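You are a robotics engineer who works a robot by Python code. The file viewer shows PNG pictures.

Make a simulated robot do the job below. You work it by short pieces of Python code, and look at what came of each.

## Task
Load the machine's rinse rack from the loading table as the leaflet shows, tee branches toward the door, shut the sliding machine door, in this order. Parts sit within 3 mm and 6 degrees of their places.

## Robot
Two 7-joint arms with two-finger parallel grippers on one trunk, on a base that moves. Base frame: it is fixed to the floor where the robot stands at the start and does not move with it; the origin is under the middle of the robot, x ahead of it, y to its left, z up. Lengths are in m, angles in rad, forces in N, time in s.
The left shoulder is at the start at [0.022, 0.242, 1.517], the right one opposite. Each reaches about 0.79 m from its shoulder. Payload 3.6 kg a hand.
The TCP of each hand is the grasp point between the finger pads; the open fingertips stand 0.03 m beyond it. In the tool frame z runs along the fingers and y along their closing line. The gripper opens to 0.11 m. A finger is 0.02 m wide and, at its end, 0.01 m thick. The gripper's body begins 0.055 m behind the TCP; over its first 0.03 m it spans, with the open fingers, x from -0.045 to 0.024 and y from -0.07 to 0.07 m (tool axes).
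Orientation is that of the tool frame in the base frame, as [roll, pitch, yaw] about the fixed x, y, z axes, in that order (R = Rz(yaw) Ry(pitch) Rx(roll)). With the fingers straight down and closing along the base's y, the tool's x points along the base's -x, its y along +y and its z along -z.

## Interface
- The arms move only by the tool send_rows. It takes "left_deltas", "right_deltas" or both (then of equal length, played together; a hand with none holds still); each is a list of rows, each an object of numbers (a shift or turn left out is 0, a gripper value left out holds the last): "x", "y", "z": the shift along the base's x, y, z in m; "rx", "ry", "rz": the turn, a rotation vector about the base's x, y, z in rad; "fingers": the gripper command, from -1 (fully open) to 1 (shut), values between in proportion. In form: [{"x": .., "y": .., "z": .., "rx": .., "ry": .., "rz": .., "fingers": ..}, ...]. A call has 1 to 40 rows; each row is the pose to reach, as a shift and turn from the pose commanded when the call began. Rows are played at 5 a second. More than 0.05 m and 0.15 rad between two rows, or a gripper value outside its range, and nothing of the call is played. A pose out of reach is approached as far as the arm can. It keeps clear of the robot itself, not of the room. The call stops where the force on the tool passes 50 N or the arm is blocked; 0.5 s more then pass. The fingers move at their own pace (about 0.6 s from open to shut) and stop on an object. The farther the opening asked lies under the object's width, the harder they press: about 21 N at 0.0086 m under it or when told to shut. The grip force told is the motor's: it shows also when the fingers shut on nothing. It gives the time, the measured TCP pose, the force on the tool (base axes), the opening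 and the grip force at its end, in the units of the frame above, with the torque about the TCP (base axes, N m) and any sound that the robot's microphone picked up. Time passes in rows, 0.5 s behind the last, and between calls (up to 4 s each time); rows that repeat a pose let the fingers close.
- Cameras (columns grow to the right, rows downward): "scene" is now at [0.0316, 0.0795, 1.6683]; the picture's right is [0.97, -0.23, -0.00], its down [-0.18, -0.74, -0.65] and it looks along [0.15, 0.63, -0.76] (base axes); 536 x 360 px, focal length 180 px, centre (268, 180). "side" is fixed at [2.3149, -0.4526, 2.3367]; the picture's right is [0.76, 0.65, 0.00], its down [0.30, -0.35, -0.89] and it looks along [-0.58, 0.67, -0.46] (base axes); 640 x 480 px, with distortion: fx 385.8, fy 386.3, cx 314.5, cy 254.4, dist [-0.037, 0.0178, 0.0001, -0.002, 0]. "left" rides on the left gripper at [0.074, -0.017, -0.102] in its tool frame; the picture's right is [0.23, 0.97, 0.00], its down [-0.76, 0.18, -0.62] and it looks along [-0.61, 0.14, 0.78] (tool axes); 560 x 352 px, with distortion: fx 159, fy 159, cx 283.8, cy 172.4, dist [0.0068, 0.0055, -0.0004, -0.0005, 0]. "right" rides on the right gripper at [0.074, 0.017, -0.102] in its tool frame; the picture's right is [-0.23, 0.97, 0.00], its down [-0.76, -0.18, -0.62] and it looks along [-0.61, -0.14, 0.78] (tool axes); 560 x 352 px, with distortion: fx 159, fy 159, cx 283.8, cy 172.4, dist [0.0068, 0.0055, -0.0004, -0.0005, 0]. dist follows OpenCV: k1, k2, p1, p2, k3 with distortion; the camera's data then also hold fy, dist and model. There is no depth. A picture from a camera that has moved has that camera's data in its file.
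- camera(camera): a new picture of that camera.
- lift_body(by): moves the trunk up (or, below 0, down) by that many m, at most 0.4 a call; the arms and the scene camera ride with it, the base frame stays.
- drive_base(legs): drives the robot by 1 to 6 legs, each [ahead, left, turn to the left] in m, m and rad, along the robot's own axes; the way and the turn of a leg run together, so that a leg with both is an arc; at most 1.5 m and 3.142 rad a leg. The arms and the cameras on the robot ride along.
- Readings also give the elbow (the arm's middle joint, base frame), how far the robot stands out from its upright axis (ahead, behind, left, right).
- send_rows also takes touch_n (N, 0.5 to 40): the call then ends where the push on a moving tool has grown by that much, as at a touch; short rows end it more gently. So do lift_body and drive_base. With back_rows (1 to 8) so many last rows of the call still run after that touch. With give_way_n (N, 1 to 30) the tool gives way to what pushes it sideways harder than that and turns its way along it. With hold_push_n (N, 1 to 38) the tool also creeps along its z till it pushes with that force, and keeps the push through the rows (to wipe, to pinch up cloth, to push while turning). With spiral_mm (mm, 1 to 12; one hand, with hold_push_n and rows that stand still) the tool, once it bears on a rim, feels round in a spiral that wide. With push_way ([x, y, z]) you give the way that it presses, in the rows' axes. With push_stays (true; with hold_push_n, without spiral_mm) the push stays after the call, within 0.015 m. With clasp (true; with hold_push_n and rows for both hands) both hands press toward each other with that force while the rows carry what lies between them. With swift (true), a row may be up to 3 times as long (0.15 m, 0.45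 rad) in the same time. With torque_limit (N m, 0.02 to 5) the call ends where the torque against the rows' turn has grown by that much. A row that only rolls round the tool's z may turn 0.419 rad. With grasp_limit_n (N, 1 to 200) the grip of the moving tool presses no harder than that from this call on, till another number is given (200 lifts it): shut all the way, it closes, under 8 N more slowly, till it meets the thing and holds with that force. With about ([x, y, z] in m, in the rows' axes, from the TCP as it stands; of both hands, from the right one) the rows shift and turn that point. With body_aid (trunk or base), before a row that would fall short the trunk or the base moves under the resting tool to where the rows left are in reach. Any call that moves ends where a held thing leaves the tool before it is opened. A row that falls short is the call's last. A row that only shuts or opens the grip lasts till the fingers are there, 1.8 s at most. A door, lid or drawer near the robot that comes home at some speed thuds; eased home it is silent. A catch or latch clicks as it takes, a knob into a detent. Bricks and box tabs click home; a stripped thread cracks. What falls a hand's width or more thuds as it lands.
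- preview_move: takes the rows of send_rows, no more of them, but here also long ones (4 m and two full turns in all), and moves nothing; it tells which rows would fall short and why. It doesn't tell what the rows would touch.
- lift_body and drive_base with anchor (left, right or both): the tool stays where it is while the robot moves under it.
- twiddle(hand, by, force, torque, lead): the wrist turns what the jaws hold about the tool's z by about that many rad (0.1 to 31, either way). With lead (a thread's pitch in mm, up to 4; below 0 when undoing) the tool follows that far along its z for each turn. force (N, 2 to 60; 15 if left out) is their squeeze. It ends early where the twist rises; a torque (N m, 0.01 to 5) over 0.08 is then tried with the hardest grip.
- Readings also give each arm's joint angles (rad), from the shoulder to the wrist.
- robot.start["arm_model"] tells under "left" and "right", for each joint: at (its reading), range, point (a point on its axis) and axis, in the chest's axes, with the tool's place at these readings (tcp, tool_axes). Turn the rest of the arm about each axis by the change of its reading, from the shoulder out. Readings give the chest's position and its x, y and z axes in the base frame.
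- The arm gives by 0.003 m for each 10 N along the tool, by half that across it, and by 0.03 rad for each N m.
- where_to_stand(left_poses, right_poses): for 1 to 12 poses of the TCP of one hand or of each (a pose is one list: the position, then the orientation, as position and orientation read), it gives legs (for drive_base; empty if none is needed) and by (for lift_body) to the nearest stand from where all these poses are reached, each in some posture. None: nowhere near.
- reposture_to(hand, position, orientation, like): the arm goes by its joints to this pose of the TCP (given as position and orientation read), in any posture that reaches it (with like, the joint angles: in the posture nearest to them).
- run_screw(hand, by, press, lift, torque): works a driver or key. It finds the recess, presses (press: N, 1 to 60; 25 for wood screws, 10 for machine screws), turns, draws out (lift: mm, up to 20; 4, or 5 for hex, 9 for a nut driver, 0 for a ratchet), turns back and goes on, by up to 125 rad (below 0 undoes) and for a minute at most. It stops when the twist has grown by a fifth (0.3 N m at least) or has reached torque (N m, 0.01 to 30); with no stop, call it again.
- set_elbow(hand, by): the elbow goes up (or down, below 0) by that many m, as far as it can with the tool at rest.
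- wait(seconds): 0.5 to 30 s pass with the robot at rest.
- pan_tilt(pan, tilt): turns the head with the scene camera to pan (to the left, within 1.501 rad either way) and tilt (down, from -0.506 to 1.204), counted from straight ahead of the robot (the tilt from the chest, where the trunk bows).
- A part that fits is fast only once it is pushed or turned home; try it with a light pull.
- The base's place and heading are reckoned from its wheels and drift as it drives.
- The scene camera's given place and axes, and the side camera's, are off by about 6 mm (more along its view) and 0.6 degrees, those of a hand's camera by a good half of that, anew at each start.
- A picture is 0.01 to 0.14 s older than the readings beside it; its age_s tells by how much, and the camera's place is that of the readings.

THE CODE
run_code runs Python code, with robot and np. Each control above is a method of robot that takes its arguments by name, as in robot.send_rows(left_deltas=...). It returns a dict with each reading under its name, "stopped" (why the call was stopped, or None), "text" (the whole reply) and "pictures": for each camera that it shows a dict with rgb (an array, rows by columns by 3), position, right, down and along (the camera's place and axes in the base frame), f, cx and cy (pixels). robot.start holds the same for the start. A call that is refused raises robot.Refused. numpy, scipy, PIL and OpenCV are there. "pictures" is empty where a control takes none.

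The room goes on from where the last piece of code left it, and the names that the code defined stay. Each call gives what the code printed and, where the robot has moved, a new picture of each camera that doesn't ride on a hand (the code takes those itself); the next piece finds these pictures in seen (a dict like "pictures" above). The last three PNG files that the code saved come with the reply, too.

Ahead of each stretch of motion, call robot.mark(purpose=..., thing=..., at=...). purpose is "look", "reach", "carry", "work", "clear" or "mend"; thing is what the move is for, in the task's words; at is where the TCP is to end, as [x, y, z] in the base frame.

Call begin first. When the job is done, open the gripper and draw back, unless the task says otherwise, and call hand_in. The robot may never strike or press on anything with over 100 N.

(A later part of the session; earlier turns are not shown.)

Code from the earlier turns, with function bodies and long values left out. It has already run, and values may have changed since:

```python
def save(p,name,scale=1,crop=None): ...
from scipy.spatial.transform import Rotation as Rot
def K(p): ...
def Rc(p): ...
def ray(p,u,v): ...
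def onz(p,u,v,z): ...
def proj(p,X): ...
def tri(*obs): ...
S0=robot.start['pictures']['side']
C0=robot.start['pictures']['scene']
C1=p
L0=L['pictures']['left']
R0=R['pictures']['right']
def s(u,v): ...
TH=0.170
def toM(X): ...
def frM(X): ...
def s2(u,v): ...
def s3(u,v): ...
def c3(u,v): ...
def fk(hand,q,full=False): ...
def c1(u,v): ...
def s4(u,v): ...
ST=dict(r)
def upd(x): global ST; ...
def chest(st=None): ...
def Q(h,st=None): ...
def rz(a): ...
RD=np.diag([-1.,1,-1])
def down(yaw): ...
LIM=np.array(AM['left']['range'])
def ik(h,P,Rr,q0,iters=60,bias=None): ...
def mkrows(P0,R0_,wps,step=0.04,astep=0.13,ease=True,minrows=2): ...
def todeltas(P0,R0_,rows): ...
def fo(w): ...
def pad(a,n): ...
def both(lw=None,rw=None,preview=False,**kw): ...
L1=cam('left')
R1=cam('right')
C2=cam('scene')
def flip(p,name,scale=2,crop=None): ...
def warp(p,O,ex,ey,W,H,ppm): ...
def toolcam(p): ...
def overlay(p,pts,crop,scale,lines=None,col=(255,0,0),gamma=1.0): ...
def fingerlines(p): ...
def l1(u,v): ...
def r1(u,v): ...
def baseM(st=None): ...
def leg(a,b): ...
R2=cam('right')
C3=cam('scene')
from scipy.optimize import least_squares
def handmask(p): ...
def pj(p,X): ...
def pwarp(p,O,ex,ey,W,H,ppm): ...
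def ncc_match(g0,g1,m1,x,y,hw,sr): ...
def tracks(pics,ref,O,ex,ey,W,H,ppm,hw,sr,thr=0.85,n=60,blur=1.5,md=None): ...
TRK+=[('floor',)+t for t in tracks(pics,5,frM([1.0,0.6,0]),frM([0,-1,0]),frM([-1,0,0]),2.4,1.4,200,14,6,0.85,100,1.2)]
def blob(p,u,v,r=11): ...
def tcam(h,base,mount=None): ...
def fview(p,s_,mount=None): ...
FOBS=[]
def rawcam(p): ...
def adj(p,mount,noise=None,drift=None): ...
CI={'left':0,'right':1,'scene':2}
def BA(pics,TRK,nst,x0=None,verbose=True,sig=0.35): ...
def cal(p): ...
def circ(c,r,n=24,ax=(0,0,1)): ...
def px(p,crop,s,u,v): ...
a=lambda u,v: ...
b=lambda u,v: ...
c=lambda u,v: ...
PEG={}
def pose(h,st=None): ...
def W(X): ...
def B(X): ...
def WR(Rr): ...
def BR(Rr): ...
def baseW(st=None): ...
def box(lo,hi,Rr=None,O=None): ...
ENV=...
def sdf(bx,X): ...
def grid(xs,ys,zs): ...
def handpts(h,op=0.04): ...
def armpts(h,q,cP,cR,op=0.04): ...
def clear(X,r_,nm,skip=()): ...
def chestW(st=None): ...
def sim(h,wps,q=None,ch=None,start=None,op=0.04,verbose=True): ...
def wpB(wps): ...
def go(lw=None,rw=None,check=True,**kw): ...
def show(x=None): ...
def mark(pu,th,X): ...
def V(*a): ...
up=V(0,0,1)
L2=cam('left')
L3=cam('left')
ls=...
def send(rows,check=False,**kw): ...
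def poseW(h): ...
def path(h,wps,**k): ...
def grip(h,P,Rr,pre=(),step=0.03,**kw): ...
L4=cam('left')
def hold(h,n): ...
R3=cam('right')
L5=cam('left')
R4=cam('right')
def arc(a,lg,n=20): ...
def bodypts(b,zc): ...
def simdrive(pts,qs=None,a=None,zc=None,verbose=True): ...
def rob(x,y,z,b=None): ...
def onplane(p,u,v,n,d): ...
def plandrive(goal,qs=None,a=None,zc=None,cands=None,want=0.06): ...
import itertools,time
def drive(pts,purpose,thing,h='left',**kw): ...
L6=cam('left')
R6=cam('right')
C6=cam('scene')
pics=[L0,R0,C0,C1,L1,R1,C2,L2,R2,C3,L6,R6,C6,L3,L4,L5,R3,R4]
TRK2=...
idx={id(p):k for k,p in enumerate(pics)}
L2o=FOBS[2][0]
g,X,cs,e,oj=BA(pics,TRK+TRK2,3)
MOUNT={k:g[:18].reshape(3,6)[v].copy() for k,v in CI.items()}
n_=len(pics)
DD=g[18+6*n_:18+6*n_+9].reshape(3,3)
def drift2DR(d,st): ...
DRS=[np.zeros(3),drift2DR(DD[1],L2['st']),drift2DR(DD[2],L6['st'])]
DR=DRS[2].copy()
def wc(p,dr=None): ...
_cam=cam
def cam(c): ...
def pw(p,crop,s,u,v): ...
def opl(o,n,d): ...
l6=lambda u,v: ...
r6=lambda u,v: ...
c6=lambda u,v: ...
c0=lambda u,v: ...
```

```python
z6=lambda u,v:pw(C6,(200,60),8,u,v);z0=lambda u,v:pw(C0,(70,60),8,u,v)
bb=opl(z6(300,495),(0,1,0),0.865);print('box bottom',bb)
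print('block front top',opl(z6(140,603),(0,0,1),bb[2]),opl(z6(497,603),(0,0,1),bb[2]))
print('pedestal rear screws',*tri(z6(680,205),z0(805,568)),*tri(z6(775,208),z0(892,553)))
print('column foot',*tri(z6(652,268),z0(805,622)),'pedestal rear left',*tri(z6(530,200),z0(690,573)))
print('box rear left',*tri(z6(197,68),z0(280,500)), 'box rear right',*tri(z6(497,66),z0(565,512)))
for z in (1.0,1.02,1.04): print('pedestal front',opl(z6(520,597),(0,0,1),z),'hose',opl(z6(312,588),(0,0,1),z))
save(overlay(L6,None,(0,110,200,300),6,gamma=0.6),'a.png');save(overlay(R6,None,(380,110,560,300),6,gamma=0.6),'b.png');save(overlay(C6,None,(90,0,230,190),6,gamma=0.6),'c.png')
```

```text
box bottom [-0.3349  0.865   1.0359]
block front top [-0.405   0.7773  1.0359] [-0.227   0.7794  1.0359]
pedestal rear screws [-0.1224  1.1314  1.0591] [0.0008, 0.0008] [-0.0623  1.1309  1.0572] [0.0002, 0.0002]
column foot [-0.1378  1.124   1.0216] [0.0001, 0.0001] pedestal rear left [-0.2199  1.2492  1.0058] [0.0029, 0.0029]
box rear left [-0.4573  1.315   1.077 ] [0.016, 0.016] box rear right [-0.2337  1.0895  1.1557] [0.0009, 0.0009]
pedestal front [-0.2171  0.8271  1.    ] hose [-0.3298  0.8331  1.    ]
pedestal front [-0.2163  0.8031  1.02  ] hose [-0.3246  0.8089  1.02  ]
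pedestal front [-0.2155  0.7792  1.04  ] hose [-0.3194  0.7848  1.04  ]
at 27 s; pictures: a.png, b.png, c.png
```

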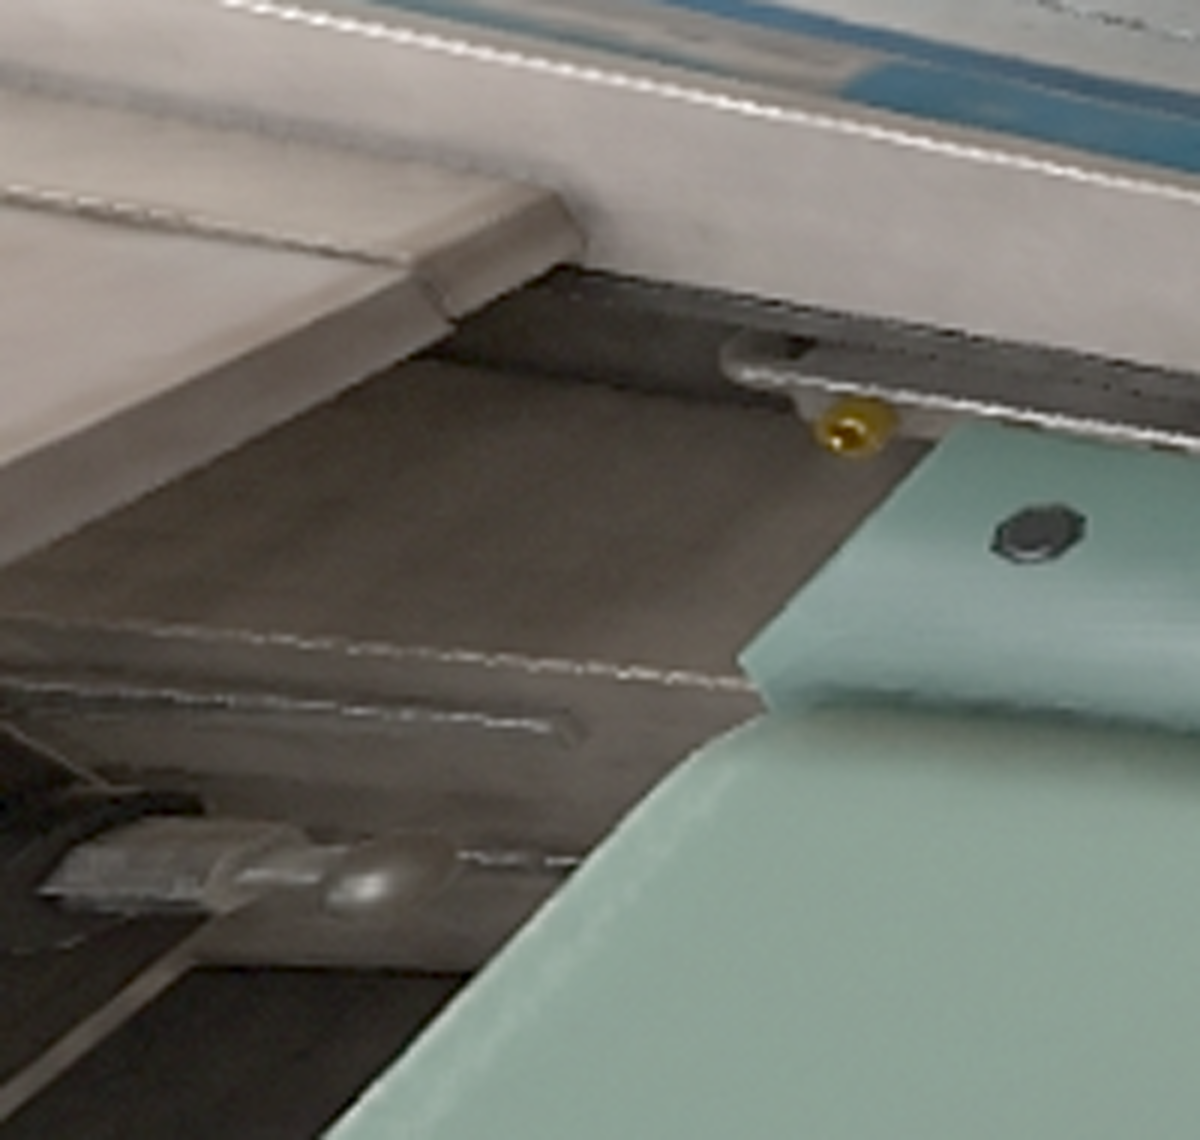

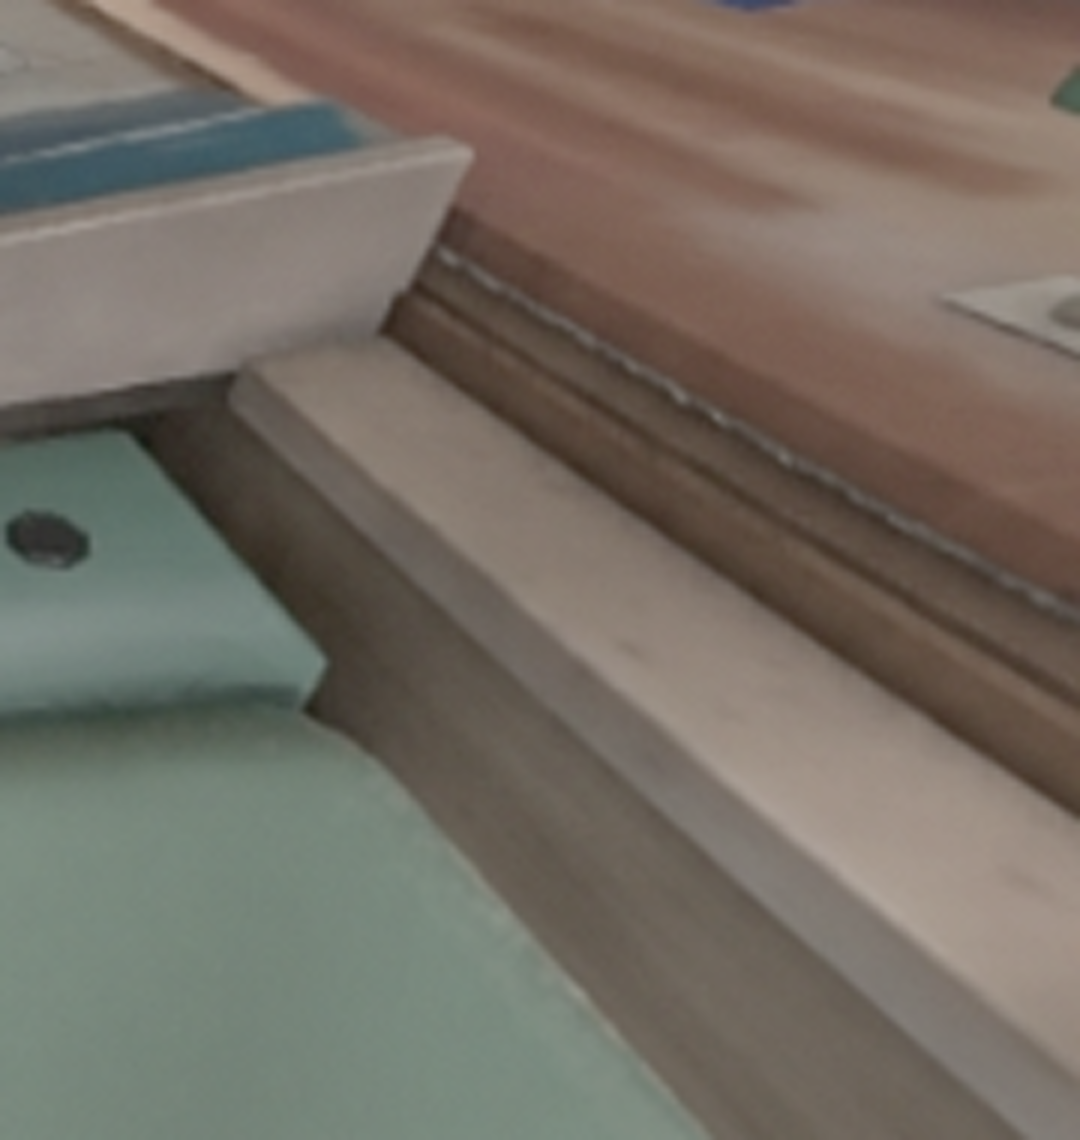

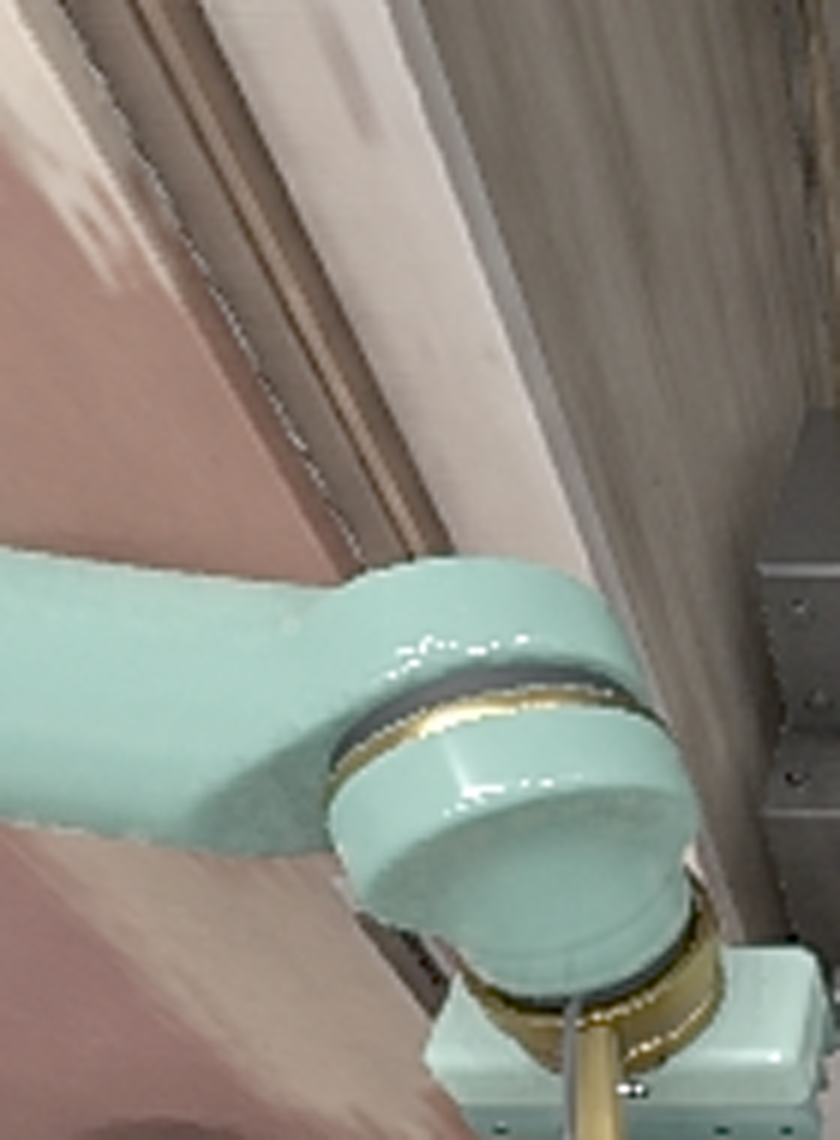

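```python
def vline(*views):
    A=[];b=[]
    for v in views:
        for o in v:
            p0,d=ray(*o);n=np.array([-d[1],d[0]]);n/=np.linalg.norm(n);A.append(n);b.append(n@p0[:2])
    A=np.array(A);x=np.linalg.lstsq(A,b,rcond=None)[0];return x,np.round(A@x-b,4)
rb=lambda u,v:pw(R6,(380,110),6,u,v);cb=lambda u,v:pw(C6,(90,0),6,u,v);lb=lambda u,v:pw(L6,(0,110),6,u,v)
print('post front inner',vline([rb(245,372),rb(1080,1090)],[cb(385,0),cb(590,570)],[c0(0,410),c0(200,558)]))
print('post front inner',vline([rb(245,372),rb(1080,1090)],[cb(385,0),cb(590,570)]))
print('post rear inner',vline([rb(230,405),rb(1020,1140)],[cb(422,0),cb(620,600)]))
print('post outer',vline([rb(385,338),rb(1080,822)],[cb(200,0),cb(455,555)]))
print('door front edge',vline([lb(410,268),lb(0,470)],[c0(543,150),c0(497,5)]))
print('door rear edge',opl(lb(450,325),(1,0,0),0.056),opl(lb(0,575),(1,0,0),0.056))
print('pedestal edge',[opl(lb(750,686),(0,0,1),z) for z in (1.0,1.02,1.04)])
print('cabinet plane: lock',*tri(l6(880,515),r6(1400,405)))
```

```text
post front inner (array([-0.4029,  0.6544]), array([ 0.0004, -0.0001,  0.0009, -0.0008, -0.0005,  0.0001]))
post front inner (array([-0.403 ,  0.6548]), array([ 0.0002, -0.0002,  0.0009, -0.0009]))
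post rear inner (array([-0.4023,  0.6746]), array([-0.0004,  0.0005,  0.0022, -0.0022]))
post outer (array([-0.4535,  0.648 ]), array([ 0.0002, -0.0001,  0.0008, -0.0008]))
door front edge (array([0.0554, 0.6289]), array([ 0.0012, -0.0012,  0.0006, -0.0006]))
door rear edge [0.056  0.6516 0.9828] [0.056  0.6554 1.0892]
pedestal edge [array([0.0144, 0.841 , 1.    ]), array([-0.011 ,  0.8038,  1.02  ]), array([-0.0364,  0.7666,  1.04  ])]
cabinet plane: lock [-0.5479  0.5982  1.0206] [0.0, 0.0]
at 27 s; pictures: none, as the robot has not moved
```

```python
ENV['door']=box([0.055,0.628,0.92],[0.7,0.657,2.2]);ENV['wallR']=box([0.085,0.65,0.9],[1.0,0.69,2.2])
ENV['post']=box([-0.455,0.648,0.9],[-0.402,0.677,2.2]);ENV['wallL']=box([-0.47,0.66,0.8],[-0.43,1.3,2.2]);ENV['cabinet']=box([-1.4,0.595,0],[-0.47,1.0,1.95])
ENV['sill']=box([-0.47,0.575,0],[0.95,0.675,0.922]);ENV['tank']=box([-1.8,-0.6,0],[-0.665,0.56,1.04])
ENV['block']=box([-0.405,0.778,0.8],[-0.225,1.1,1.036]);ENV['box']=box([-0.4,0.862,1.0],[-0.228,1.1,1.24]);ENV['pedestal']=box([-0.22,0.802,0.8],[0.4,1.25,1.022])
ENV['hose']=box([-0.33,0.79,1.03],[-0.21,0.86,1.10]);ENV['ram']=box([-0.14,0.9,1.22],[-0.02,1.1,2.0])
SOCK={k+1:V(-0.344+0.068*k,0.742,0.922) for k in range(6)}
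H=np.pi/2;rad=np.radians
def chW(b,z=None): return np.r_[b[0],b[1],z or ST['chest position'][2]],rz(b[2])
for b in [(-0.17,0.27,rad(70)),(-0.15,0.25,rad(68)),(-0.15,0.25,rad(60)),(-0.12,0.25,rad(70))]:
    print(b);Dy=down(rad(65));T=SOCK[6]+0.085*up
    q=sim('left',[(V(-0.12,0.62,1.12),Dy),(V(-0.07,0.72,1.08),Dy),(T+0.04*up,Dy),(T,Dy)],ch=chW(b))
    print('   ',simdrive([b],verbose=False)[:2])
for b in [(-0.18,0.27,rad(110)),(-0.2,0.25,rad(112)),(-0.2,0.25,rad(120)),(-0.23,0.25,rad(110))]:
  for y in (100,150,170):
    print(b,y);Dy=down(rad(y));T=SOCK[1]+0.085*up
    q=sim('right',[(V(-0.24,0.62,1.12),down(rad((y+110)/2))),(V(-0.28,0.72,1.08),Dy),(T+0.04*up,Dy),(T,Dy)],ch=chW(b))
```

```text
(-0.17, 0.27, np.float64(1.2217304763960306))
left rows 10 err 0.0001 q [ 1.36 -0.01 -1.86  0.93 -1.99  1.44 -2.68] limit margin 0.27 J 4 [(-0.077, 'wallL', 'upper'), (-0.067, 'post', 'fore'), (-0.041, 'cabinet', 'upper')]
    [(-0.091, 'cabinet', 'left', 'upper', (-0.18, 0.24, 1.28)), (-0.069, 'post', 'left', 'fore', (-0.17, 0.27, 1.22))]
(-0.15, 0.25, np.float64(1.1868238913561442))
left rows 9 err 0.0001 q [ 1.37  0.1  -1.86  1.   -1.98  1.43 -2.68] limit margin 0.28 J 4 [(-0.072, 'post', 'upper'), (-0.055, 'wallL', 'upper'), (-0.015, 'cabinet', 'upper')]
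    [(-0.074, 'cabinet', 'left', 'upper', (-0.16, 0.22, 1.27)), (-0.073, 'post', 'left', 'upper', (-0.15, 0.25, 1.19))]
(-0.15, 0.25, np.float64(1.0471975511965976))
left rows 9 err 0.0 q [ 1.39  0.33 -1.86  1.23 -2.02  1.4  -2.52] limit margin 0.24 J 4 [(-0.042, 'post', 'upper'), (-0.02, 'wallL', 'upper'), (0.02, 'cabinet', 'upper')]
    [(-0.071, 'post', 'left', 'upper', (-0.16, 0.23, 1.11)), (-0.07, 'cabinet', 'left', 'upper', (-0.17, 0.21, 1.23))]
(-0.12, 0.25, np.float64(1.2217304763960306))
left rows 9 err 0.0001 q [ 1.38  0.16 -1.87  1.09 -1.99  1.42 -2.67] limit margin 0.27 J 4 [(-0.066, 'post', 'upper'), (-0.045, 'wallL', 'upper'), (-0.006, 'cabinet', 'upper')]
    [(-0.064, 'cabinet', 'left', 'upper', (-0.14, 0.22, 1.3)), (-0.063, 'post', 'left', 'upper', (-0.12, 0.25, 1.22))]
(-0.18, 0.27, np.float64(1.9198621771937625)) 100
right rows 10 err 0.0001 q [ 1.4  -0.01 -1.95  0.94 -1.88  1.39 -2.39] limit margin 0.27 J 4 [(-0.063, 'door', 'upper'), (-0.036, 'wallR', 'upper'), (-0.008, 'handle', 'upper')]
(-0.18, 0.27, np.float64(1.9198621771937625)) 150
right rows 10 err 0.0765 q [ 1.51 -0.07 -2.19  0.94 -1.57  1.23 -2.98] limit margin 0.02 J 7 [(-0.064, 'door', 'upper'), (-0.037, 'wallR', 'upper'), (-0.017, 'hose', 'hand')]
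(-0.18, 0.27, np.float64(1.9198621771937625)) 170
right rows 12 err 0.1804 q [ 1.51 -0.07 -2.19  0.95 -1.57  1.23 -2.98] limit margin 0.02 J 7 [(-0.066, 'door', 'upper'), (-0.041, 'wallR', 'upper'), (-0.017, 'hose', 'hand')]
(-0.2, 0.25, np.float64(1.9547687622336491)) 100
right rows 9 err 0.0001 q [ 1.42  0.09 -1.95  1.01 -1.88  1.37 -2.39] limit margin 0.27 J 4 [(-0.042, 'door', 'upper'), (-0.015, 'wallR', 'upper'), (-0.008, 'hose', 'hand')]
(-0.2, 0.25, np.float64(1.9547687622336491)) 150
right rows 10 err 0.0775 q [ 1.53  0.04 -2.2   1.01 -1.57  1.2  -2.98] limit margin 0.02 J 7 [(-0.042, 'door', 'upper'), (-0.017, 'hose', 'hand'), (-0.015, 'wallR', 'upper')]
(-0.2, 0.25, np.float64(1.9547687622336491)) 170
right rows 12 err 0.1815 q [ 1.53  0.04 -2.2   1.01 -1.57  1.2  -2.98] limit margin 0.02 J 7 [(-0.043, 'door', 'upper'), (-0.017, 'hose', 'hand'), (-0.015, 'wallR', 'upper')]
(-0.2, 0.25, np.float64(2.0943951023931953)) 100
right rows 9 err 0.0001 q [ 1.45  0.32 -1.96  1.24 -1.92  1.33 -2.23] limit margin 0.22 J 4 [(-0.026, 'door', 'upper'), (-0.008, 'hose', 'hand'), (0.001, 'wallR', 'upper')]
(-0.2, 0.25, np.float64(2.0943951023931953)) 150
right rows 9 err 0.0231 q [ 1.6   0.23 -2.26  1.24 -1.58  1.1  -2.98] limit margin 0.02 J 7 [(-0.022, 'door', 'upper'), (-0.009, 'hose', 'hand'), (0.002, 'block', 'hand')]
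(-0.2, 0.25, np.float64(2.0943951023931953)) 170
right rows 11 err 0.1272 q [ 1.6   0.23 -2.27  1.24 -1.57  1.1  -2.98] limit margin 0.02 J 7 [(-0.021, 'door', 'upper'), (-0.009, 'hose', 'hand'), (0.002, 'block', 'hand')]
(-0.23, 0.25, np.float64(1.9198621771937625)) 100
right rows 9 err 0.0001 q [ 1.43  0.15 -1.96  1.1  -1.89  1.35 -2.38] limit margin 0.25 J 4 [(-0.037, 'door', 'upper'), (-0.008, 'hose', 'hand'), (-0.007, 'wallR', 'upper')]
(-0.23, 0.25, np.float64(1.9198621771937625)) 150
right rows 10 err 0.0727 q [ 1.56  0.08 -2.22  1.1  -1.57  1.16 -2.98] limit margin 0.02 J 7 [(-0.035, 'door', 'upper'), (-0.018, 'hose', 'hand'), (-0.005, 'wallR', 'upper')]
(-0.23, 0.25, np.float64(1.9198621771937625)) 170
right rows 12 err 0.1768 q [ 1.56  0.08 -2.22  1.1  -1.57  1.16 -2.98] limit margin 0.02 J 7 [(-0.034, 'door', 'upper'), (-0.017, 'hose', 'hand'), (-0.004, 'wallR', 'upper')]
at 27 s; pictures: none, as the robot has not moved
```

```python
def swivel(h,q):
    P,Rr,pts,axs=fk(h,q,True);sh,el,wr=pts[1],pts[3],pts[5];a=(wr-sh)/np.linalg.norm(wr-sh)
    dn=V(0,0,-1)+a*a[2];dn/=np.linalg.norm(dn);out=np.cross(a,dn)*(1 if h=='left' else -1);e=el-sh
    return np.arctan2(e@out,e@dn)   # 0 down, +90deg outward
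def iks(h,P,Rr,sw,q0,iters=80,lim=True):
    q=np.array(q0,float)
    for it in range(iters):
        p_,R_,pts,axs=fk(h,q,True);s0=swivel(h,q)
        e=np.r_[P-p_,0.3*Rot.from_matrix(Rr@R_.T).as_rotvec(),0.1*((sw-s0+np.pi)%(2*np.pi)-np.pi)]
        if np.linalg.norm(e)<3e-4: break
        js=np.zeros(7)
        for k in range(4):
            qq=q.copy();qq[k]+=1e-5;js[k]=((swivel(h,qq)-s0+np.pi)%(2*np.pi)-np.pi)/1e-5
        J=np.vstack([np.cross(axs,p_-pts).T,0.3*axs.T,0.1*js])
        dq=J.T@np.linalg.solve(J@J.T+1e-4*np.eye(7),e);n=np.abs(dq).max()
        if n>0.4: dq*=0.4/n
        q=q+dq
        if lim: q=np.clip(q,LIM[:,0]+0.02,LIM[:,1]-0.02)
    return q,np.linalg.norm(e)
def flipw(h,q):
    P,Rr=fk(h,q);best=None
    for a in (-2,-1,0,1,2):
        for b in (-2,0,2):
            q0=q.copy();q0[4:]=[a,-q[5],b];qq,e=iks(h,P,Rr,swivel(h,q),q0,40,lim=False)
            if e<1e-3 and qq[5]*q[5]<0: qq[4:]=(qq[4:]+np.pi)%(2*np.pi)-np.pi;return qq
for h,sg in (('left',1),('right',-1)):
    print(h,'now',np.degrees(swivel(h,Q(h))))
    q=Q(h)
    for sw in (100,80,60,40,20,0):
        q,e=iks(h,V(0.48,sg*0.1,-0.365),RD,rad(sw),q,lim=False);print(sw,np.round(q,2),round(e,4),np.round(flipw(h,q),2)[4:],np.round(fk(h,q,True)[2][3],2))
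```

```text
left now 99.5510467778111
100 [ 1.38  0.32 -1.85  1.31 -2.07  1.42 -2.52] 0.0 [ 1.88 -1.42  1.44] [ 0.32  0.31 -0.07]
80 [ 1.17  0.34 -1.5   1.31 -2.44  1.69 -2.68] 0.0 [ 1.74 -1.69  1.5 ] [ 0.3   0.32 -0.12]
60 [ 0.96  0.29 -1.15  1.31 -2.83  1.96 -2.91] 0.0 [-2.83  1.96 -2.91] [ 0.28  0.31 -0.17]
40 [ 0.78  0.18 -0.82  1.31 -3.26  2.21 -3.2 ] 0.0 [ 1.45 -2.21  1.51] [ 0.25  0.28 -0.21]
20 [ 0.66  0.02 -0.53  1.31 -3.7   2.39 -3.52] 0.0 [ 1.25 -2.39  1.43] [ 0.23  0.23 -0.23]
0 [ 0.58 -0.17 -0.25  1.31 -4.1   2.46 -3.8 ] 0.0 [ 0.96 -2.46  1.26] [ 0.21  0.18 -0.24]
right now 105.90167976924174
100 [ 1.38  0.32 -1.85  1.31 -2.07  1.42 -2.52] 0.0 [ 1.88 -1.42  1.44] [ 0.32 -0.31 -0.07]
80 [ 1.17  0.34 -1.5   1.31 -2.44  1.69 -2.68] 0.0 [ 1.74 -1.69  1.5 ] [ 0.3  -0.32 -0.12]
60 [ 0.96  0.29 -1.15  1.31 -2.83  1.96 -2.91] 0.0 [-2.83  1.96 -2.91] [ 0.28 -0.31 -0.17]
40 [ 0.79  0.18 -0.82  1.31 -3.26  2.21 -3.2 ] 0.0 [ 1.45 -2.21  1.51] [ 0.25 -0.28 -0.21]
20 [ 0.66  0.02 -0.53  1.31 -3.7   2.39 -3.52] 0.0 [ 1.25 -2.39  1.43] [ 0.23 -0.23 -0.23]
0 [ 0.58 -0.17 -0.25  1.31 -4.1   2.46 -3.8 ] 0.0 [ 0.96 -2.46  1.26] [ 0.21 -0.18 -0.24]
at 27 s; pictures: none, as the robot has not moved
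```

```python
def armpts(h,q,cP,cR,op=0.04):
    P,Rr,pts,axs=fk(h,q,True);sh,el,wr=pts[1],pts[3],pts[5];t=np.linspace(0,1,10)[:,None]
    hp=P+handpts(h,op)@Rr.T
    X=np.vstack([sh+t*(el-sh),el+t*(wr-el),[wr,wr+Rr[:,2]*0.055],hp]);r_=np.r_[np.full(10,0.055),np.linspace(0.052,0.037,10),0.056,0.046,np.zeros(len(hp))]
    nm=['upper']*10+['fore']*10+['wrist']*2+['hand']*len(hp)
    return cP+X@cR.T,r_,nm
qf=np.array([0.96,0.29,-1.15,1.31,1.6,-1.96,1.5])
for x,y,z in [(0.33,0.15,-0.27),(0.36,0.16,-0.28),(0.33,0.15,-0.31)]:
    for sw in (60,45,30):
        q,e=iks('left',V(x,y,z),RD,rad(sw),qf,lim=False);print((x,y,z),sw,np.round(q,2),round(e,4),np.round(fk('left',q,True)[2][3],2))
QC,_=iks('left',V(0.35,0.16,-0.28),RD,rad(50),qf)
for t in np.linspace(0,1,7):
    o=[]
    for h in ('left','right'):
        P,Rr=fk(h,Q(h)+t*(QC-Q(h)));o+=[np.round(P,2),np.round(P+0.1*Rr[:,2],2)]
    print(*o)
```

```text
(0.33, 0.15, -0.27) 60 [ 0.84  0.63 -1.02  2.17  2.1  -2.49  2.27] 0.0 [ 0.23  0.41 -0.17]
(0.33, 0.15, -0.27) 45 [ 0.66  0.52 -0.8   2.17  2.55 -3.14  2.74] 0.0045 [ 0.21  0.38 -0.21]
(0.33, 0.15, -0.27) 30 [ 0.53  0.39 -0.64  2.17  2.6  -3.36  2.82] 0.0578 [ 0.19  0.35 -0.25]
(0.36, 0.16, -0.28) 60 [ 0.84  0.63 -1.    2.06  2.02 -2.43  2.1 ] 0.0003 [ 0.23  0.41 -0.17]
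(0.36, 0.16, -0.28) 45 [ 0.65  0.49 -0.75  2.05  2.34 -3.    2.46] 0.0002 [ 0.21  0.37 -0.22]
(0.36, 0.16, -0.28) 30 [ 0.54  0.39 -0.6   2.05  2.6  -3.41  2.75] 0.0436 [ 0.19  0.34 -0.24]
(0.33, 0.15, -0.31) 60 [ 0.76  0.64 -1.06  2.12  1.88 -2.35  2.11] 0.0002 [ 0.21  0.41 -0.18]
(0.33, 0.15, -0.31) 45 [ 0.56  0.51 -0.8   2.12  2.06 -2.78  2.3 ] 0.0002 [ 0.19  0.37 -0.23]
(0.33, 0.15, -0.31) 30 [ 0.42  0.38 -0.63  2.12  2.5  -3.4   2.75] 0.0306 [ 0.16  0.34 -0.26]
[ 0.3   0.14 -0.2 ] [ 0.31  0.14 -0.3 ] [ 0.28 -0.1  -0.2 ] [ 0.29 -0.1  -0.3 ]
[ 0.24  0.   -0.15] [ 0.2  -0.06 -0.22] [ 0.2   0.03 -0.14] [ 0.16  0.09 -0.21]
[ 0.28 -0.07 -0.03] [ 0.27 -0.16 -0.03] [ 0.25  0.1  -0.02] [ 0.23  0.19 -0.02]
[ 0.41 -0.04 -0.01] [ 0.46 -0.13  0.  ] [ 0.39  0.07 -0.01] [0.44 0.16 0.  ]
[ 0.47  0.03 -0.13] [ 0.55 -0.02 -0.17] [ 0.46 -0.01 -0.12] [ 0.53  0.05 -0.16]
[ 0.42  0.1  -0.24] [ 0.46  0.08 -0.33] [ 0.41 -0.09 -0.23] [ 0.45 -0.07 -0.32]
[ 0.35  0.16 -0.28] [ 0.35  0.16 -0.38] [ 0.35 -0.16 -0.28] [ 0.35 -0.16 -0.38]
at 27 s; pictures: none, as the robot has not moved
```

```python
def armq(h,wr,sw,q0):
    """first four joints for a wrist place and swivel"""
    f=lambda x:np.r_[fk(h,np.r_[x,q0[4:]],True)[2][5]-wr,0.1*(swivel(h,np.r_[x,q0[4:]])-sw)]
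    return least_squares(f,q0[:4]).x
def qW(h,q,ch=None):
    cP,cR=ch or chestW();P,Rr=fk(h,q);return cP+cR@P,cR@Rr
PRE={};POST={};QPRE={};QPOST={}
for h,sg in (('left',1),('right',-1)):
    q0=Q(h);qp=np.r_[armq(h,V(0.29,sg*0.29,-0.06),rad(100),q0),q0[4]+0.3,0.75,q0[6]+0.3]
    PRE[h]=qW(h,qp);q1=sim(h,[PRE[h]]);QPRE[h]=q1
    Rt=Rot.from_euler('y',-0.6).as_matrix()@RD
    q2,e=iks(h,V(0.39,sg*0.19,-0.24),Rt,rad(45),qf);QPOST[h]=q2;POST[h]=qW(h,q2);print(np.round(q2,2),e,np.round(fk(h,q2,True)[2][3],2))
    A_,B_=fk(h,q1)[0],fk(h,q2)[0]
    for t in np.linspace(0,1,9):
        qq=q1+t*(q2-q1);P,Rr=fk(h,qq);s_=np.clip((P-A_)@(B_-A_)/((B_-A_)@(B_-A_)),0,1)
        X_,r_,nm=armpts(h,qq,*chestW());tip=qW(h,qq)[0]+0.1*qW(h,qq)[1][:,2]
        print('  ',np.round(P,2),np.round(P+0.1*Rr[:,2],2),'dev',round(np.linalg.norm(P-A_-s_*(B_-A_)),3),clear(np.vstack([X_,tip]),np.r_[r_,0.017],nm+['peg'])[0])
```

```text
left rows 8 err 0.0 q [ 1.35  1.28 -1.55  2.37 -1.88  0.91 -1.81] limit margin 0.14 J 4 [(0.109, 'cabinet', 'hand'), (0.139, 'post', 'hand'), (0.157, 'wallL', 'hand')]
[ 0.46  0.61 -0.64  2.37  1.26 -2.33  1.76] 1.433866404997747e-06 [ 0.16  0.41 -0.23]
   [ 0.33  0.17 -0.2 ] [ 0.35  0.11 -0.28] dev 0.0 (0.109, 'cabinet', 'hand')
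   [ 0.33  0.1  -0.14] [ 0.35  0.01 -0.18] dev 0.097 (0.103, 'cabinet', 'hand')
   [ 0.35  0.06 -0.07] [ 0.37 -0.03 -0.08] dev 0.172 (0.114, 'cabinet', 'hand')
   [ 0.39  0.07 -0.03] [ 0.44 -0.02 -0.  ] dev 0.215 (0.086, 'cabinet', 'hand')
   [ 0.43  0.1  -0.02] [0.51 0.04 0.  ] dev 0.222 (0.052, 'cabinet', 'hand')
   [ 0.46  0.13 -0.06] [ 0.56  0.1  -0.06] dev 0.196 (0.06, 'cabinet', 'hand')
   [ 0.46  0.16 -0.13] [ 0.56  0.14 -0.16] dev 0.136 (0.031, 'post', 'hand')
   [ 0.43  0.18 -0.19] [ 0.51  0.17 -0.26] dev 0.065 (0.017, 'post', 'peg')
   [ 0.39  0.19 -0.24] [ 0.45  0.19 -0.32] dev 0.0 (0.06, 'tank', 'upper')
right rows 10 err 0.0 q [ 1.46  1.28 -1.68  2.37 -1.78  0.87 -1.58] limit margin 0.14 J 4 [(0.103, 'handle', 'fore'), (0.121, 'door', 'hand'), (0.15, 'wallR', 'hand')]
[ 0.46  0.61 -0.65  2.37  1.26 -2.34  1.77] 1.4340930659486397e-06 [ 0.16 -0.41 -0.23]
   [ 0.32 -0.17 -0.2 ] [ 0.34 -0.11 -0.28] dev 0.0 (0.116, 'handle', 'wrist')
   [ 0.32 -0.1  -0.14] [ 0.34 -0.01 -0.18] dev 0.095 (0.12, 'handle', 'wrist')
   [ 0.34 -0.06 -0.08] [ 0.37  0.03 -0.08] dev 0.169 (0.128, 'handle', 'wrist')
   [ 0.39 -0.06 -0.03] [ 0.44  0.02 -0.01] dev 0.211 (0.092, 'handle', 'hand')
   [ 0.43 -0.09 -0.03] [ 0.51 -0.03 -0.01] dev 0.221 (0.072, 'door', 'hand')
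   [ 0.46 -0.12 -0.07] [ 0.56 -0.09 -0.07] dev 0.194 (0.087, 'door', 'hand')
   [ 0.46 -0.15 -0.13] [ 0.56 -0.13 -0.16] dev 0.135 (0.073, 'door', 'hand')
   [ 0.43 -0.17 -0.19] [ 0.51 -0.17 -0.26] dev 0.065 (0.067, 'door', 'hand')
   [ 0.39 -0.19 -0.24] [ 0.45 -0.19 -0.32] dev 0.0 (0.073, 'door', 'peg')
at 27 s; pictures: none, as the robot has not moved
```

```python
CH=box([-0.15,-0.2,-0.42],[0.16,0.2,0.05]);HEAD=box([-0.1,-0.1,0],[0.14,0.1,0.25])
I3=np.eye(3)
def locpts(h,q,L=0.1):
    X_,r_,nm=armpts(h,q,np.zeros(3),I3);P,Rr=fk(h,q)
    return np.vstack([X_,P+L*Rr[:,2],P+0.5*L*Rr[:,2]]),np.r_[r_,0.017,0.01],nm+['peg']*2
def pairclear(a,b): return (np.linalg.norm(a[0][10:,None]-b[0][None,10:],axis=2)-a[1][10:,None]-b[1][None,10:]).min()
def swing(h,q1,q2,qo):
    o='right' if h=='left' else 'left';A_,B_=fk(h,q1)[0],fk(h,q2)[0];other=locpts(o,qo);cP,cR=chestW();dev=0;ce=(1,);cc=1;co=1;zmin=9
    for t in np.linspace(0,1,11):
        qq=q1+t*(q2-q1);P,Rr=fk(h,qq);s_=np.clip((P-A_)@(B_-A_)/((B_-A_)@(B_-A_)),0,1);dev=max(dev,np.linalg.norm(P-A_-s_*(B_-A_)));zmin=min(zmin,P[2])
        a=locpts(h,qq);ce=min(ce,clear(cP+a[0]@cR.T,a[1],a[2])[0]);cc=min(cc,(sdf(CH,a[0][20:])-a[1][20:]).min());co=min(co,pairclear(a,other))
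    return round(dev,3),ce,round(cc,3),round(co,3),round(min(A_[2],B_[2])-zmin,3)
res=[]
for x,y,z,ti,tp in itertools.product((0.33,0.37),(0.17,0.22),(-0.25,-0.30),(0.4,0.7),(0.0,0.3)):
    q1={};ok=True
    for h,sg in (('left',1),('right',-1)):
        Rt=Rot.from_rotvec([-sg*ti,-tp,0]).as_matrix()@RD;cP,cR=chestW()
        q=Q(h)
        for P,Rr,f in mkrows(*fk(h,q),[(V(x,sg*y,z),Rt)]): q,e=ik(h,P,Rr,q)
        q1[h]=q
    for sw,xe,ze in ((85,0.34,-0.27),(60,0.34,-0.27)):
        q2={h:iks(h,V(xe,sg*0.18,ze),RD,rad(sw),qf)[0] for h,sg in (('left',1),('right',-1))}
        a=swing('left',q1['left'],q2['left'],q1['right']);b=swing('right',q1['right'],q2['right'],q2['left'])
        res.append((max(a[0],b[0]),min(a[1][0],b[1][0],a[2],b[2],a[3],b[3]),(x,y,z,ti,tp,sw),a,b,np.round(q1['left'],2)))
for x in sorted(res,key=lambda x:max(x[0]-0.17,0)*3-x[1])[:8]: print(*x)
```

```text
0.164 0.012 (0.33, 0.22, -0.3, 0.7, 0.3, 85) (np.float64(0.164), (0.012, 'cabinet', 'hand'), np.float64(0.057), np.float64(0.231), np.float64(0.0)) (np.float64(0.163), (0.029, 'door', 'hand'), np.float64(0.057), np.float64(0.179), np.float64(0.0)) [ 1.25  1.35 -1.82  2.22 -1.8   0.51 -2.55]
0.171 0.01 (0.37, 0.17, -0.25, 0.7, 0.3, 85) (np.float64(0.171), (0.01, 'cabinet', 'hand'), np.float64(0.075), np.float64(0.128), np.float64(0.0)) (np.float64(0.168), (0.024, 'door', 'hand'), np.float64(0.075), np.float64(0.11), np.float64(0.0)) [ 1.3   1.19 -1.67  2.21 -1.91  0.7  -2.34]
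0.176 0.017 (0.33, 0.17, -0.3, 0.7, 0.3, 85) (np.float64(0.176), (0.017, 'cabinet', 'hand'), np.float64(0.036), np.float64(0.13), np.float64(0.0)) (np.float64(0.175), (0.039, 'door', 'hand'), np.float64(0.036), np.float64(0.109), np.float64(0.0)) [ 1.2   1.22 -1.78  2.27 -2.15  0.56 -2.16]
0.184 0.027 (0.33, 0.22, -0.3, 0.4, 0.3, 85) (np.float64(0.184), (0.027, 'cabinet', 'hand'), np.float64(0.043), np.float64(0.163), np.float64(0.0)) (np.float64(0.181), (0.044, 'door', 'hand'), np.float64(0.043), np.float64(0.092), np.float64(0.0)) [ 1.38  1.25 -1.88  2.33 -2.36  0.91 -2.15]
0.174 -0.006 (0.37, 0.22, -0.25, 0.7, 0.3, 85) (np.float64(0.174), (-0.006, 'cabinet', 'hand'), np.float64(0.08), np.float64(0.225), np.float64(0.0)) (np.float64(0.17), (0.02, 'door', 'hand'), np.float64(0.08), np.float64(0.174), np.float64(0.0)) [ 1.33  1.32 -1.7   2.17 -1.66  0.69 -2.65]
0.182 0.016 (0.33, 0.17, -0.3, 0.7, 0.0, 85) (np.float64(0.182), (0.016, 'cabinet', 'hand'), np.float64(0.07), np.float64(0.129), np.float64(0.0)) (np.float64(0.177), (0.022, 'door', 'hand'), np.float64(0.07), np.float64(0.108), np.float64(0.0)) [ 1.21  1.14 -1.68  2.1  -1.63  0.84 -2.63]
0.174 -0.01 (0.33, 0.22, -0.3, 0.7, 0.0, 85) (np.float64(0.174), (-0.01, 'cabinet', 'hand'), np.float64(0.08), np.float64(0.222), np.float64(0.0)) (np.float64(0.17), (0.012, 'door', 'hand'), np.float64(0.08), np.float64(0.161), np.float64(0.0)) [ 1.24  1.25 -1.72  2.06 -1.48  0.88 -2.88]
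0.183 0.013 (0.33, 0.22, -0.25, 0.7, 0.3, 85) (np.float64(0.183), (0.013, 'cabinet', 'hand'), np.float64(0.057), np.float64(0.226), np.float64(0.0)) (np.float64(0.181), (0.029, 'door', 'hand'), np.float64(0.057), np.float64(0.164), np.float64(0.0)) [ 1.34  1.41 -1.76  2.3  -1.75  0.66 -2.56]
at 27 s; pictures: none, as the robot has not moved
```

```python
ENV['hose']=box([-0.33,0.80,1.03],[-0.21,0.86,1.10])
def evalpose(h,Pw,Rw,b,sw,q0,zc=None,skip=('sill',),arm_only=False):
    cP,cR=chW(b,zc);q,e=iks(h,cR.T@(Pw-cP),cR.T@Rw,sw,q0,40)
    if e>2e-3: return None
    X_,r_,nm=armpts(h,q,cP,cR)
    if arm_only: X_,r_,nm=X_[:20],r_[:20],nm[:20]
    return clear(X_,r_,nm)[0],q,np.minimum(q-LIM[:,0],LIM[:,1]-q).min()
t0=time.time()
qs0=np.array([1.4,0.2,-1.9,1.2,-2,1.4,-2.4])
for h,k,heads,us in (('left',6,(60,70,80,90),(-0.16,-0.1,-0.04)),('left',4,(70,80,90),(-0.22,-0.16,-0.1)),('right',1,(90,100,110,120),(-0.32,-0.26,-0.2)),('right',4,(90,100,110),(-0.32,-0.26,-0.2))):
    res=[]
    for hd_,u_,w_,sw in itertools.product(heads,us,(0.16,0.2,0.24),(100,130)):
        b=(u_,w_,rad(hd_));x=evalpose(h,SOCK[k]+0.085*up,down(rad(80 if h=='left' else 100)),b,rad(sw),qs0,arm_only=True)
        if x is None or x[1][3]<0.6: continue
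        o='right' if h=='left' else 'left';oc=clear(*armpts(o,Q(o),*chW(b)))[0]
        res.append((min(x[0][0],oc[0]),(u_,w_,hd_,sw),x[0],oc,round(x[2],2),round(x[1][3],2)))
    print(h,k)
    for x in sorted(res,reverse=True)[:4]: print('  ',*x)
print(time.time()-t0)
```

```text
left 6
   0.066 (-0.04, 0.24, 60, 130) (0.066, 'door', 'fore') (0.095, 'handle', 'wrist') 0.15 1.57
   0.066 (-0.04, 0.24, 60, 100) (0.066, 'door', 'fore') (0.095, 'handle', 'wrist') 0.72 1.57
   0.066 (-0.04, 0.2, 70, 130) (0.066, 'door', 'fore') (0.092, 'handle', 'wrist') 0.23 1.13
   0.066 (-0.04, 0.2, 70, 100) (0.066, 'door', 'fore') (0.092, 'handle', 'wrist') 0.43 1.13
left 4
   0.096 (-0.1, 0.16, 80, 130) (0.096, 'hose', 'fore') (0.115, 'handle', 'wrist') 0.04 0.72
   0.096 (-0.1, 0.16, 80, 100) (0.096, 'hose', 'fore') (0.115, 'handle', 'wrist') 0.02 0.73
   0.063 (-0.16, 0.2, 80, 130) (0.063, 'post', 'upper') (0.087, 'handle', 'fore') 0.24 0.85
   0.062 (-0.1, 0.16, 70, 130) (0.062, 'post', 'upper') (0.133, 'handle', 'wrist') 0.22 1.1
right 1
   0.049 (-0.2, 0.24, 120, 130) (0.049, 'wallL', 'fore') (0.097, 'cabinet', 'hand') 0.23 1.19
   0.049 (-0.2, 0.24, 120, 100) (0.049, 'wallL', 'fore') (0.097, 'cabinet', 'hand') 0.7 1.19
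   0.049 (-0.2, 0.24, 110, 130) (0.049, 'wallL', 'fore') (0.073, 'cabinet', 'wrist') 0.24 0.87
   0.049 (-0.2, 0.24, 110, 100) (0.049, 'wallL', 'fore') (0.073, 'cabinet', 'wrist') 0.43 0.88
right 4
   0.054 (-0.26, 0.16, 100, 130) (0.054, 'door', 'fore') (0.112, 'cabinet', 'wrist') 0.05 0.95
   0.051 (-0.2, 0.2, 90, 130) (0.051, 'door', 'fore') (0.066, 'cabinet', 'fore') 0.03 0.76
   0.049 (-0.2, 0.16, 100, 130) (0.049, 'door', 'fore') (0.129, 'cabinet', 'hand') 0.05 0.8
   0.048 (-0.26, 0.2, 90, 130) (0.055, 'door', 'fore') (0.048, 'cabinet', 'hand') 0.04 0.92
30.238004446029663
at 27 s; pictures: none, as the robot has not moved
```

```python
def insim(h,k,b,yaw,q=None):
    Dy=down(rad(yaw));T=SOCK[k]+0.085*up;sg=1 if h=='left' else -1
    return sim(h,[(T+V(-sg*0.05,-0.08,0.07),Dy),(T+V(-sg*0.01,-0.01,0.05),Dy),(T,Dy)],ch=chW(b),q=q)
for b in [(-0.05,0.2,rad(66)),(-0.04,0.2,rad(66)),(-0.03,0.19,rad(68))]:
    print(b,simdrive([b],verbose=False)[:2]);insim('left',6,b,66)
b6=(-0.035,0.195,rad(67))
drive([b6],'carry','blue peg')
L7=cam('left');R7=cam('right');C7=cam('scene')
ls=[circ(SOCK[k],0.011) for k in SOCK]
save(overlay(wc(L7),None,(0,0,560,352),2.5,ls,gamma=0.7),'a.png');save(overlay(wc(R7),None,(0,0,560,352),2.5,ls,gamma=0.7),'b.png');save(overlay(wc(C7),None,(0,0,536,360),3,ls,gamma=0.7),'c.png')
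```

```text
(-0.05, 0.2, np.float64(1.1519173063162575)) [(-0.003, 'cabinet', 'left', 'upper', (-0.1, 0.18, 1.3)), (0.005, 'post', 'left', 'upper', (-0.07, 0.19, 1.21))]
left rows 9 err 0.0 q [ 1.41  0.43 -1.88  1.21 -1.97  1.37 -2.73] limit margin 0.26 J 4 [(0.019, 'post', 'upper'), (0.027, 'door', 'hand'), (0.034, 'wallR', 'hand')]
(-0.04, 0.2, np.float64(1.1519173063162575)) [(0.0, 'cabinet', 'left', 'upper', (-0.1, 0.18, 1.31)), (0.009, 'post', 'left', 'upper', (-0.07, 0.19, 1.22))]
left rows 9 err 0.0 q [ 1.41  0.47 -1.89  1.24 -1.97  1.37 -2.73] limit margin 0.25 J 4 [(0.02, 'post', 'upper'), (0.027, 'door', 'hand'), (0.034, 'wallR', 'hand')]
(-0.03, 0.19, np.float64(1.1868238913561442)) [(0.012, 'cabinet', 'left', 'upper', (-0.1, 0.17, 1.34)), (0.023, 'post', 'left', 'upper', (-0.05, 0.18, 1.24))]
left rows 9 err 0.0 q [ 1.41  0.42 -1.89  1.16 -1.95  1.37 -2.8 ] limit margin 0.2 J 7 [(0.027, 'door', 'hand'), (0.029, 'post', 'upper'), (0.034, 'wallR', 'hand')]
   (0.006, 'cabinet', 'left', 'upper', (-0.1, 0.17, 1.32))
   (0.016, 'post', 'left', 'upper', (-0.06, 0.19, 1.22))
   (0.04, 'wallL', 'left', 'upper', (-0.07, 0.18, 1.26))
   (0.087, 'door', 'left', 'hand', (-0.04, 0.19, 1.17))
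   (0.102, 'handle', 'right', 'wrist', (-0.08, 0.18, 1.27))
Traceback (most recent call last):
  File "code37", line 8, in <module>
    drive([b6],'carry','blue peg')
    ~~~~~^^^^^^^^^^^^^^^^^^^^^^^^^
  File "code25", line 10, in drive
    if w[0][0]<0.02: raise RuntimeError('too close')
                     ^^^^^^^^^^^^^^^^^^^^^^^^^^^^^^^
RuntimeError: too close
at 27 s; pictures: none, as the robot has not moved
```

```python
def simq(h,wps,q=None,ch=None,op=0.04,skip=()):
    cP,cR=ch or chestW();q=Q(h) if q is None else q
    a=fk(h,q);worst={};emax=0;qs=[]
    for P,Rr,f in mkrows(cP+cR@a[0],cR@a[1],wps):
        q,e=ik(h,cR.T@(P-cP),cR.T@Rr,q);emax=max(emax,e);qs.append(q)
        for d,k,n in clear(*armpts(h,q,cP,cR,op),skip=skip):
            if (k,n=='hand') not in worst or d<worst[k,n=='hand'][0]: worst[k,n=='hand']=(d,k,n)
    qs=np.array(qs);mg=np.minimum(qs-LIM[:,0],LIM[:,1]-qs).min(0)
    w=sorted(worst.values())
    return dict(q=q,err=round(emax,4),mg=round(mg.min(),2),J=int(mg.argmin()+1),hand=[x for x in w if x[2]=='hand'][:1],arm=[x for x in w if x[2]!='hand'][:1],j4=round(qs[:,3].min(),2))
def inpath(h,k,yaw,dz=0.085):
    Dy=down(rad(yaw));T=SOCK[k]+dz*up;sg=1 if h=='left' else -1
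    return [(T+V(-sg*0.05,-0.08,0.07),Dy),(T+V(-sg*0.01,-0.01,0.05),Dy),(T,Dy)]
for u_,w_,hd_ in itertools.product((0.0,0.03),(0.14,0.165),(62,67,72)):
    b=(u_,w_,rad(hd_));x=simq('left',inpath('left',6,68),ch=chW(b));x.pop('q')
    print((u_,w_,hd_),simdrive([b],verbose=False)[0][:4],x)
```

```text
(0.0, 0.14, 62) (0.037, 'cabinet', 'left', 'upper') {'err': np.float64(0.0), 'mg': np.float64(0.12), 'J': 7, 'hand': [(0.026, 'door', 'hand')], 'arm': [(0.062, 'post', 'upper')], 'j4': np.float64(1.12)}
(0.0, 0.14, 67) (0.046, 'cabinet', 'left', 'upper') {'err': np.float64(0.0012), 'mg': np.float64(0.02), 'J': 7, 'hand': [(0.027, 'door', 'hand')], 'arm': [(0.073, 'post', 'upper')], 'j4': np.float64(0.95)}
(0.0, 0.14, 72) (0.058, 'cabinet', 'left', 'upper') {'err': np.float64(0.036), 'mg': np.float64(0.02), 'J': 7, 'hand': [(0.027, 'door', 'hand')], 'arm': [(0.085, 'post', 'upper')], 'j4': np.float64(0.75)}
(0.0, 0.165, 62) (0.024, 'cabinet', 'left', 'upper') {'err': np.float64(0.0), 'mg': np.float64(0.2), 'J': 4, 'hand': [(0.024, 'door', 'hand')], 'arm': [(0.044, 'post', 'upper')], 'j4': np.float64(1.27)}
(0.0, 0.165, 67) (0.032, 'cabinet', 'left', 'upper') {'err': np.float64(0.0), 'mg': np.float64(0.14), 'J': 7, 'hand': [(0.026, 'door', 'hand')], 'arm': [(0.053, 'post', 'upper')], 'j4': np.float64(1.13)}
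(0.0, 0.165, 72) (0.042, 'cabinet', 'left', 'upper') {'err': np.float64(0.0), 'mg': np.float64(0.04), 'J': 7, 'hand': [(0.027, 'door', 'hand')], 'arm': [(0.064, 'post', 'upper')], 'j4': np.float64(0.97)}
(0.03, 0.14, 62) (0.042, 'cabinet', 'left', 'upper') {'err': np.float64(0.0), 'mg': np.float64(0.11), 'J': 7, 'hand': [(0.023, 'door', 'hand')], 'arm': [(0.061, 'door', 'wrist')], 'j4': np.float64(1.19)}
(0.03, 0.14, 67) (0.052, 'cabinet', 'left', 'upper') {'err': np.float64(0.0001), 'mg': np.float64(0.02), 'J': 7, 'hand': [(0.026, 'door', 'hand')], 'arm': [(0.077, 'door', 'wrist')], 'j4': np.float64(1.04)}
(0.03, 0.14, 72) (0.064, 'cabinet', 'left', 'upper') {'err': np.float64(0.028), 'mg': np.float64(0.02), 'J': 7, 'hand': [(0.027, 'door', 'hand')], 'arm': [(0.097, 'post', 'upper')], 'j4': np.float64(0.86)}
(0.03, 0.165, 62) (0.03, 'cabinet', 'left', 'upper') {'err': np.float64(0.0), 'mg': np.float64(0.18), 'J': 4, 'hand': [(0.023, 'door', 'hand')], 'arm': [(0.055, 'door', 'wrist')], 'j4': np.float64(1.33)}
(0.03, 0.165, 67) (0.039, 'cabinet', 'left', 'upper') {'err': np.float64(0.0), 'mg': np.float64(0.14), 'J': 7, 'hand': [(0.024, 'door', 'hand')], 'arm': [(0.062, 'door', 'wrist')], 'j4': np.float64(1.21)}
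(0.03, 0.165, 72) (0.05, 'cabinet', 'left', 'upper') {'err': np.float64(0.0), 'mg': np.float64(0.05), 'J': 7, 'hand': [(0.026, 'door', 'hand')], 'arm': [(0.075, 'post', 'upper')], 'j4': np.float64(1.06)}
at 27 s; pictures: none, as the robot has not moved
```

```python
b6=(0.015,0.155,rad(65))
drive([b6],'carry','blue peg')
L7=cam('left');R7=cam('right');C7=cam('scene')
ls=[circ(SOCK[k],0.011) for k in SOCK]
save(overlay(wc(L7),None,(0,0,560,352),2.5,ls,gamma=0.7),'a.png');save(overlay(wc(R7),None,(0,0,560,352),2.5,ls,gamma=0.7),'b.png');save(overlay(wc(C7),None,(0,0,536,360),3,ls,gamma=0.7),'c.png')
```

```text
(0.037, 'cabinet', 'left', 'upper', (-0.08, 0.15, 1.34))
   (0.057, 'post', 'left', 'upper', (-0.04, 0.15, 1.25))
   (0.077, 'handle', 'left', 'wrist', (0.01, 0.16, 1.13))
   (0.079, 'wallL', 'left', 'upper', (-0.05, 0.15, 1.27))
   (0.095, 'door', 'left', 'wrist', (0.01, 0.16, 1.13))
left [0.0151 0.4948 1.1632] F [-0.1  0.4  0. ] T [-0.02 -0.04  0.  ] open 0.0111 21.0 q [ 1.75  0.71 -1.79  2.31 -2.09  1.68 -2.06] elb [-0.254  0.591  1.396]
right [0.2236 0.3778 1.1631] F [-0.5  0.1 -0.1] T [ 0.02 -0.03 -0.01] open 0.0109 21.1 q [ 1.84  0.54 -1.87  2.32 -2.    1.56 -1.85] elb [0.486 0.282 1.428]
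base [0.0148 0.1552 1.1496] chest z 1.3728 t 29.4
at 29 s; pictures: scene, side, a.png, b.png, c.png
```

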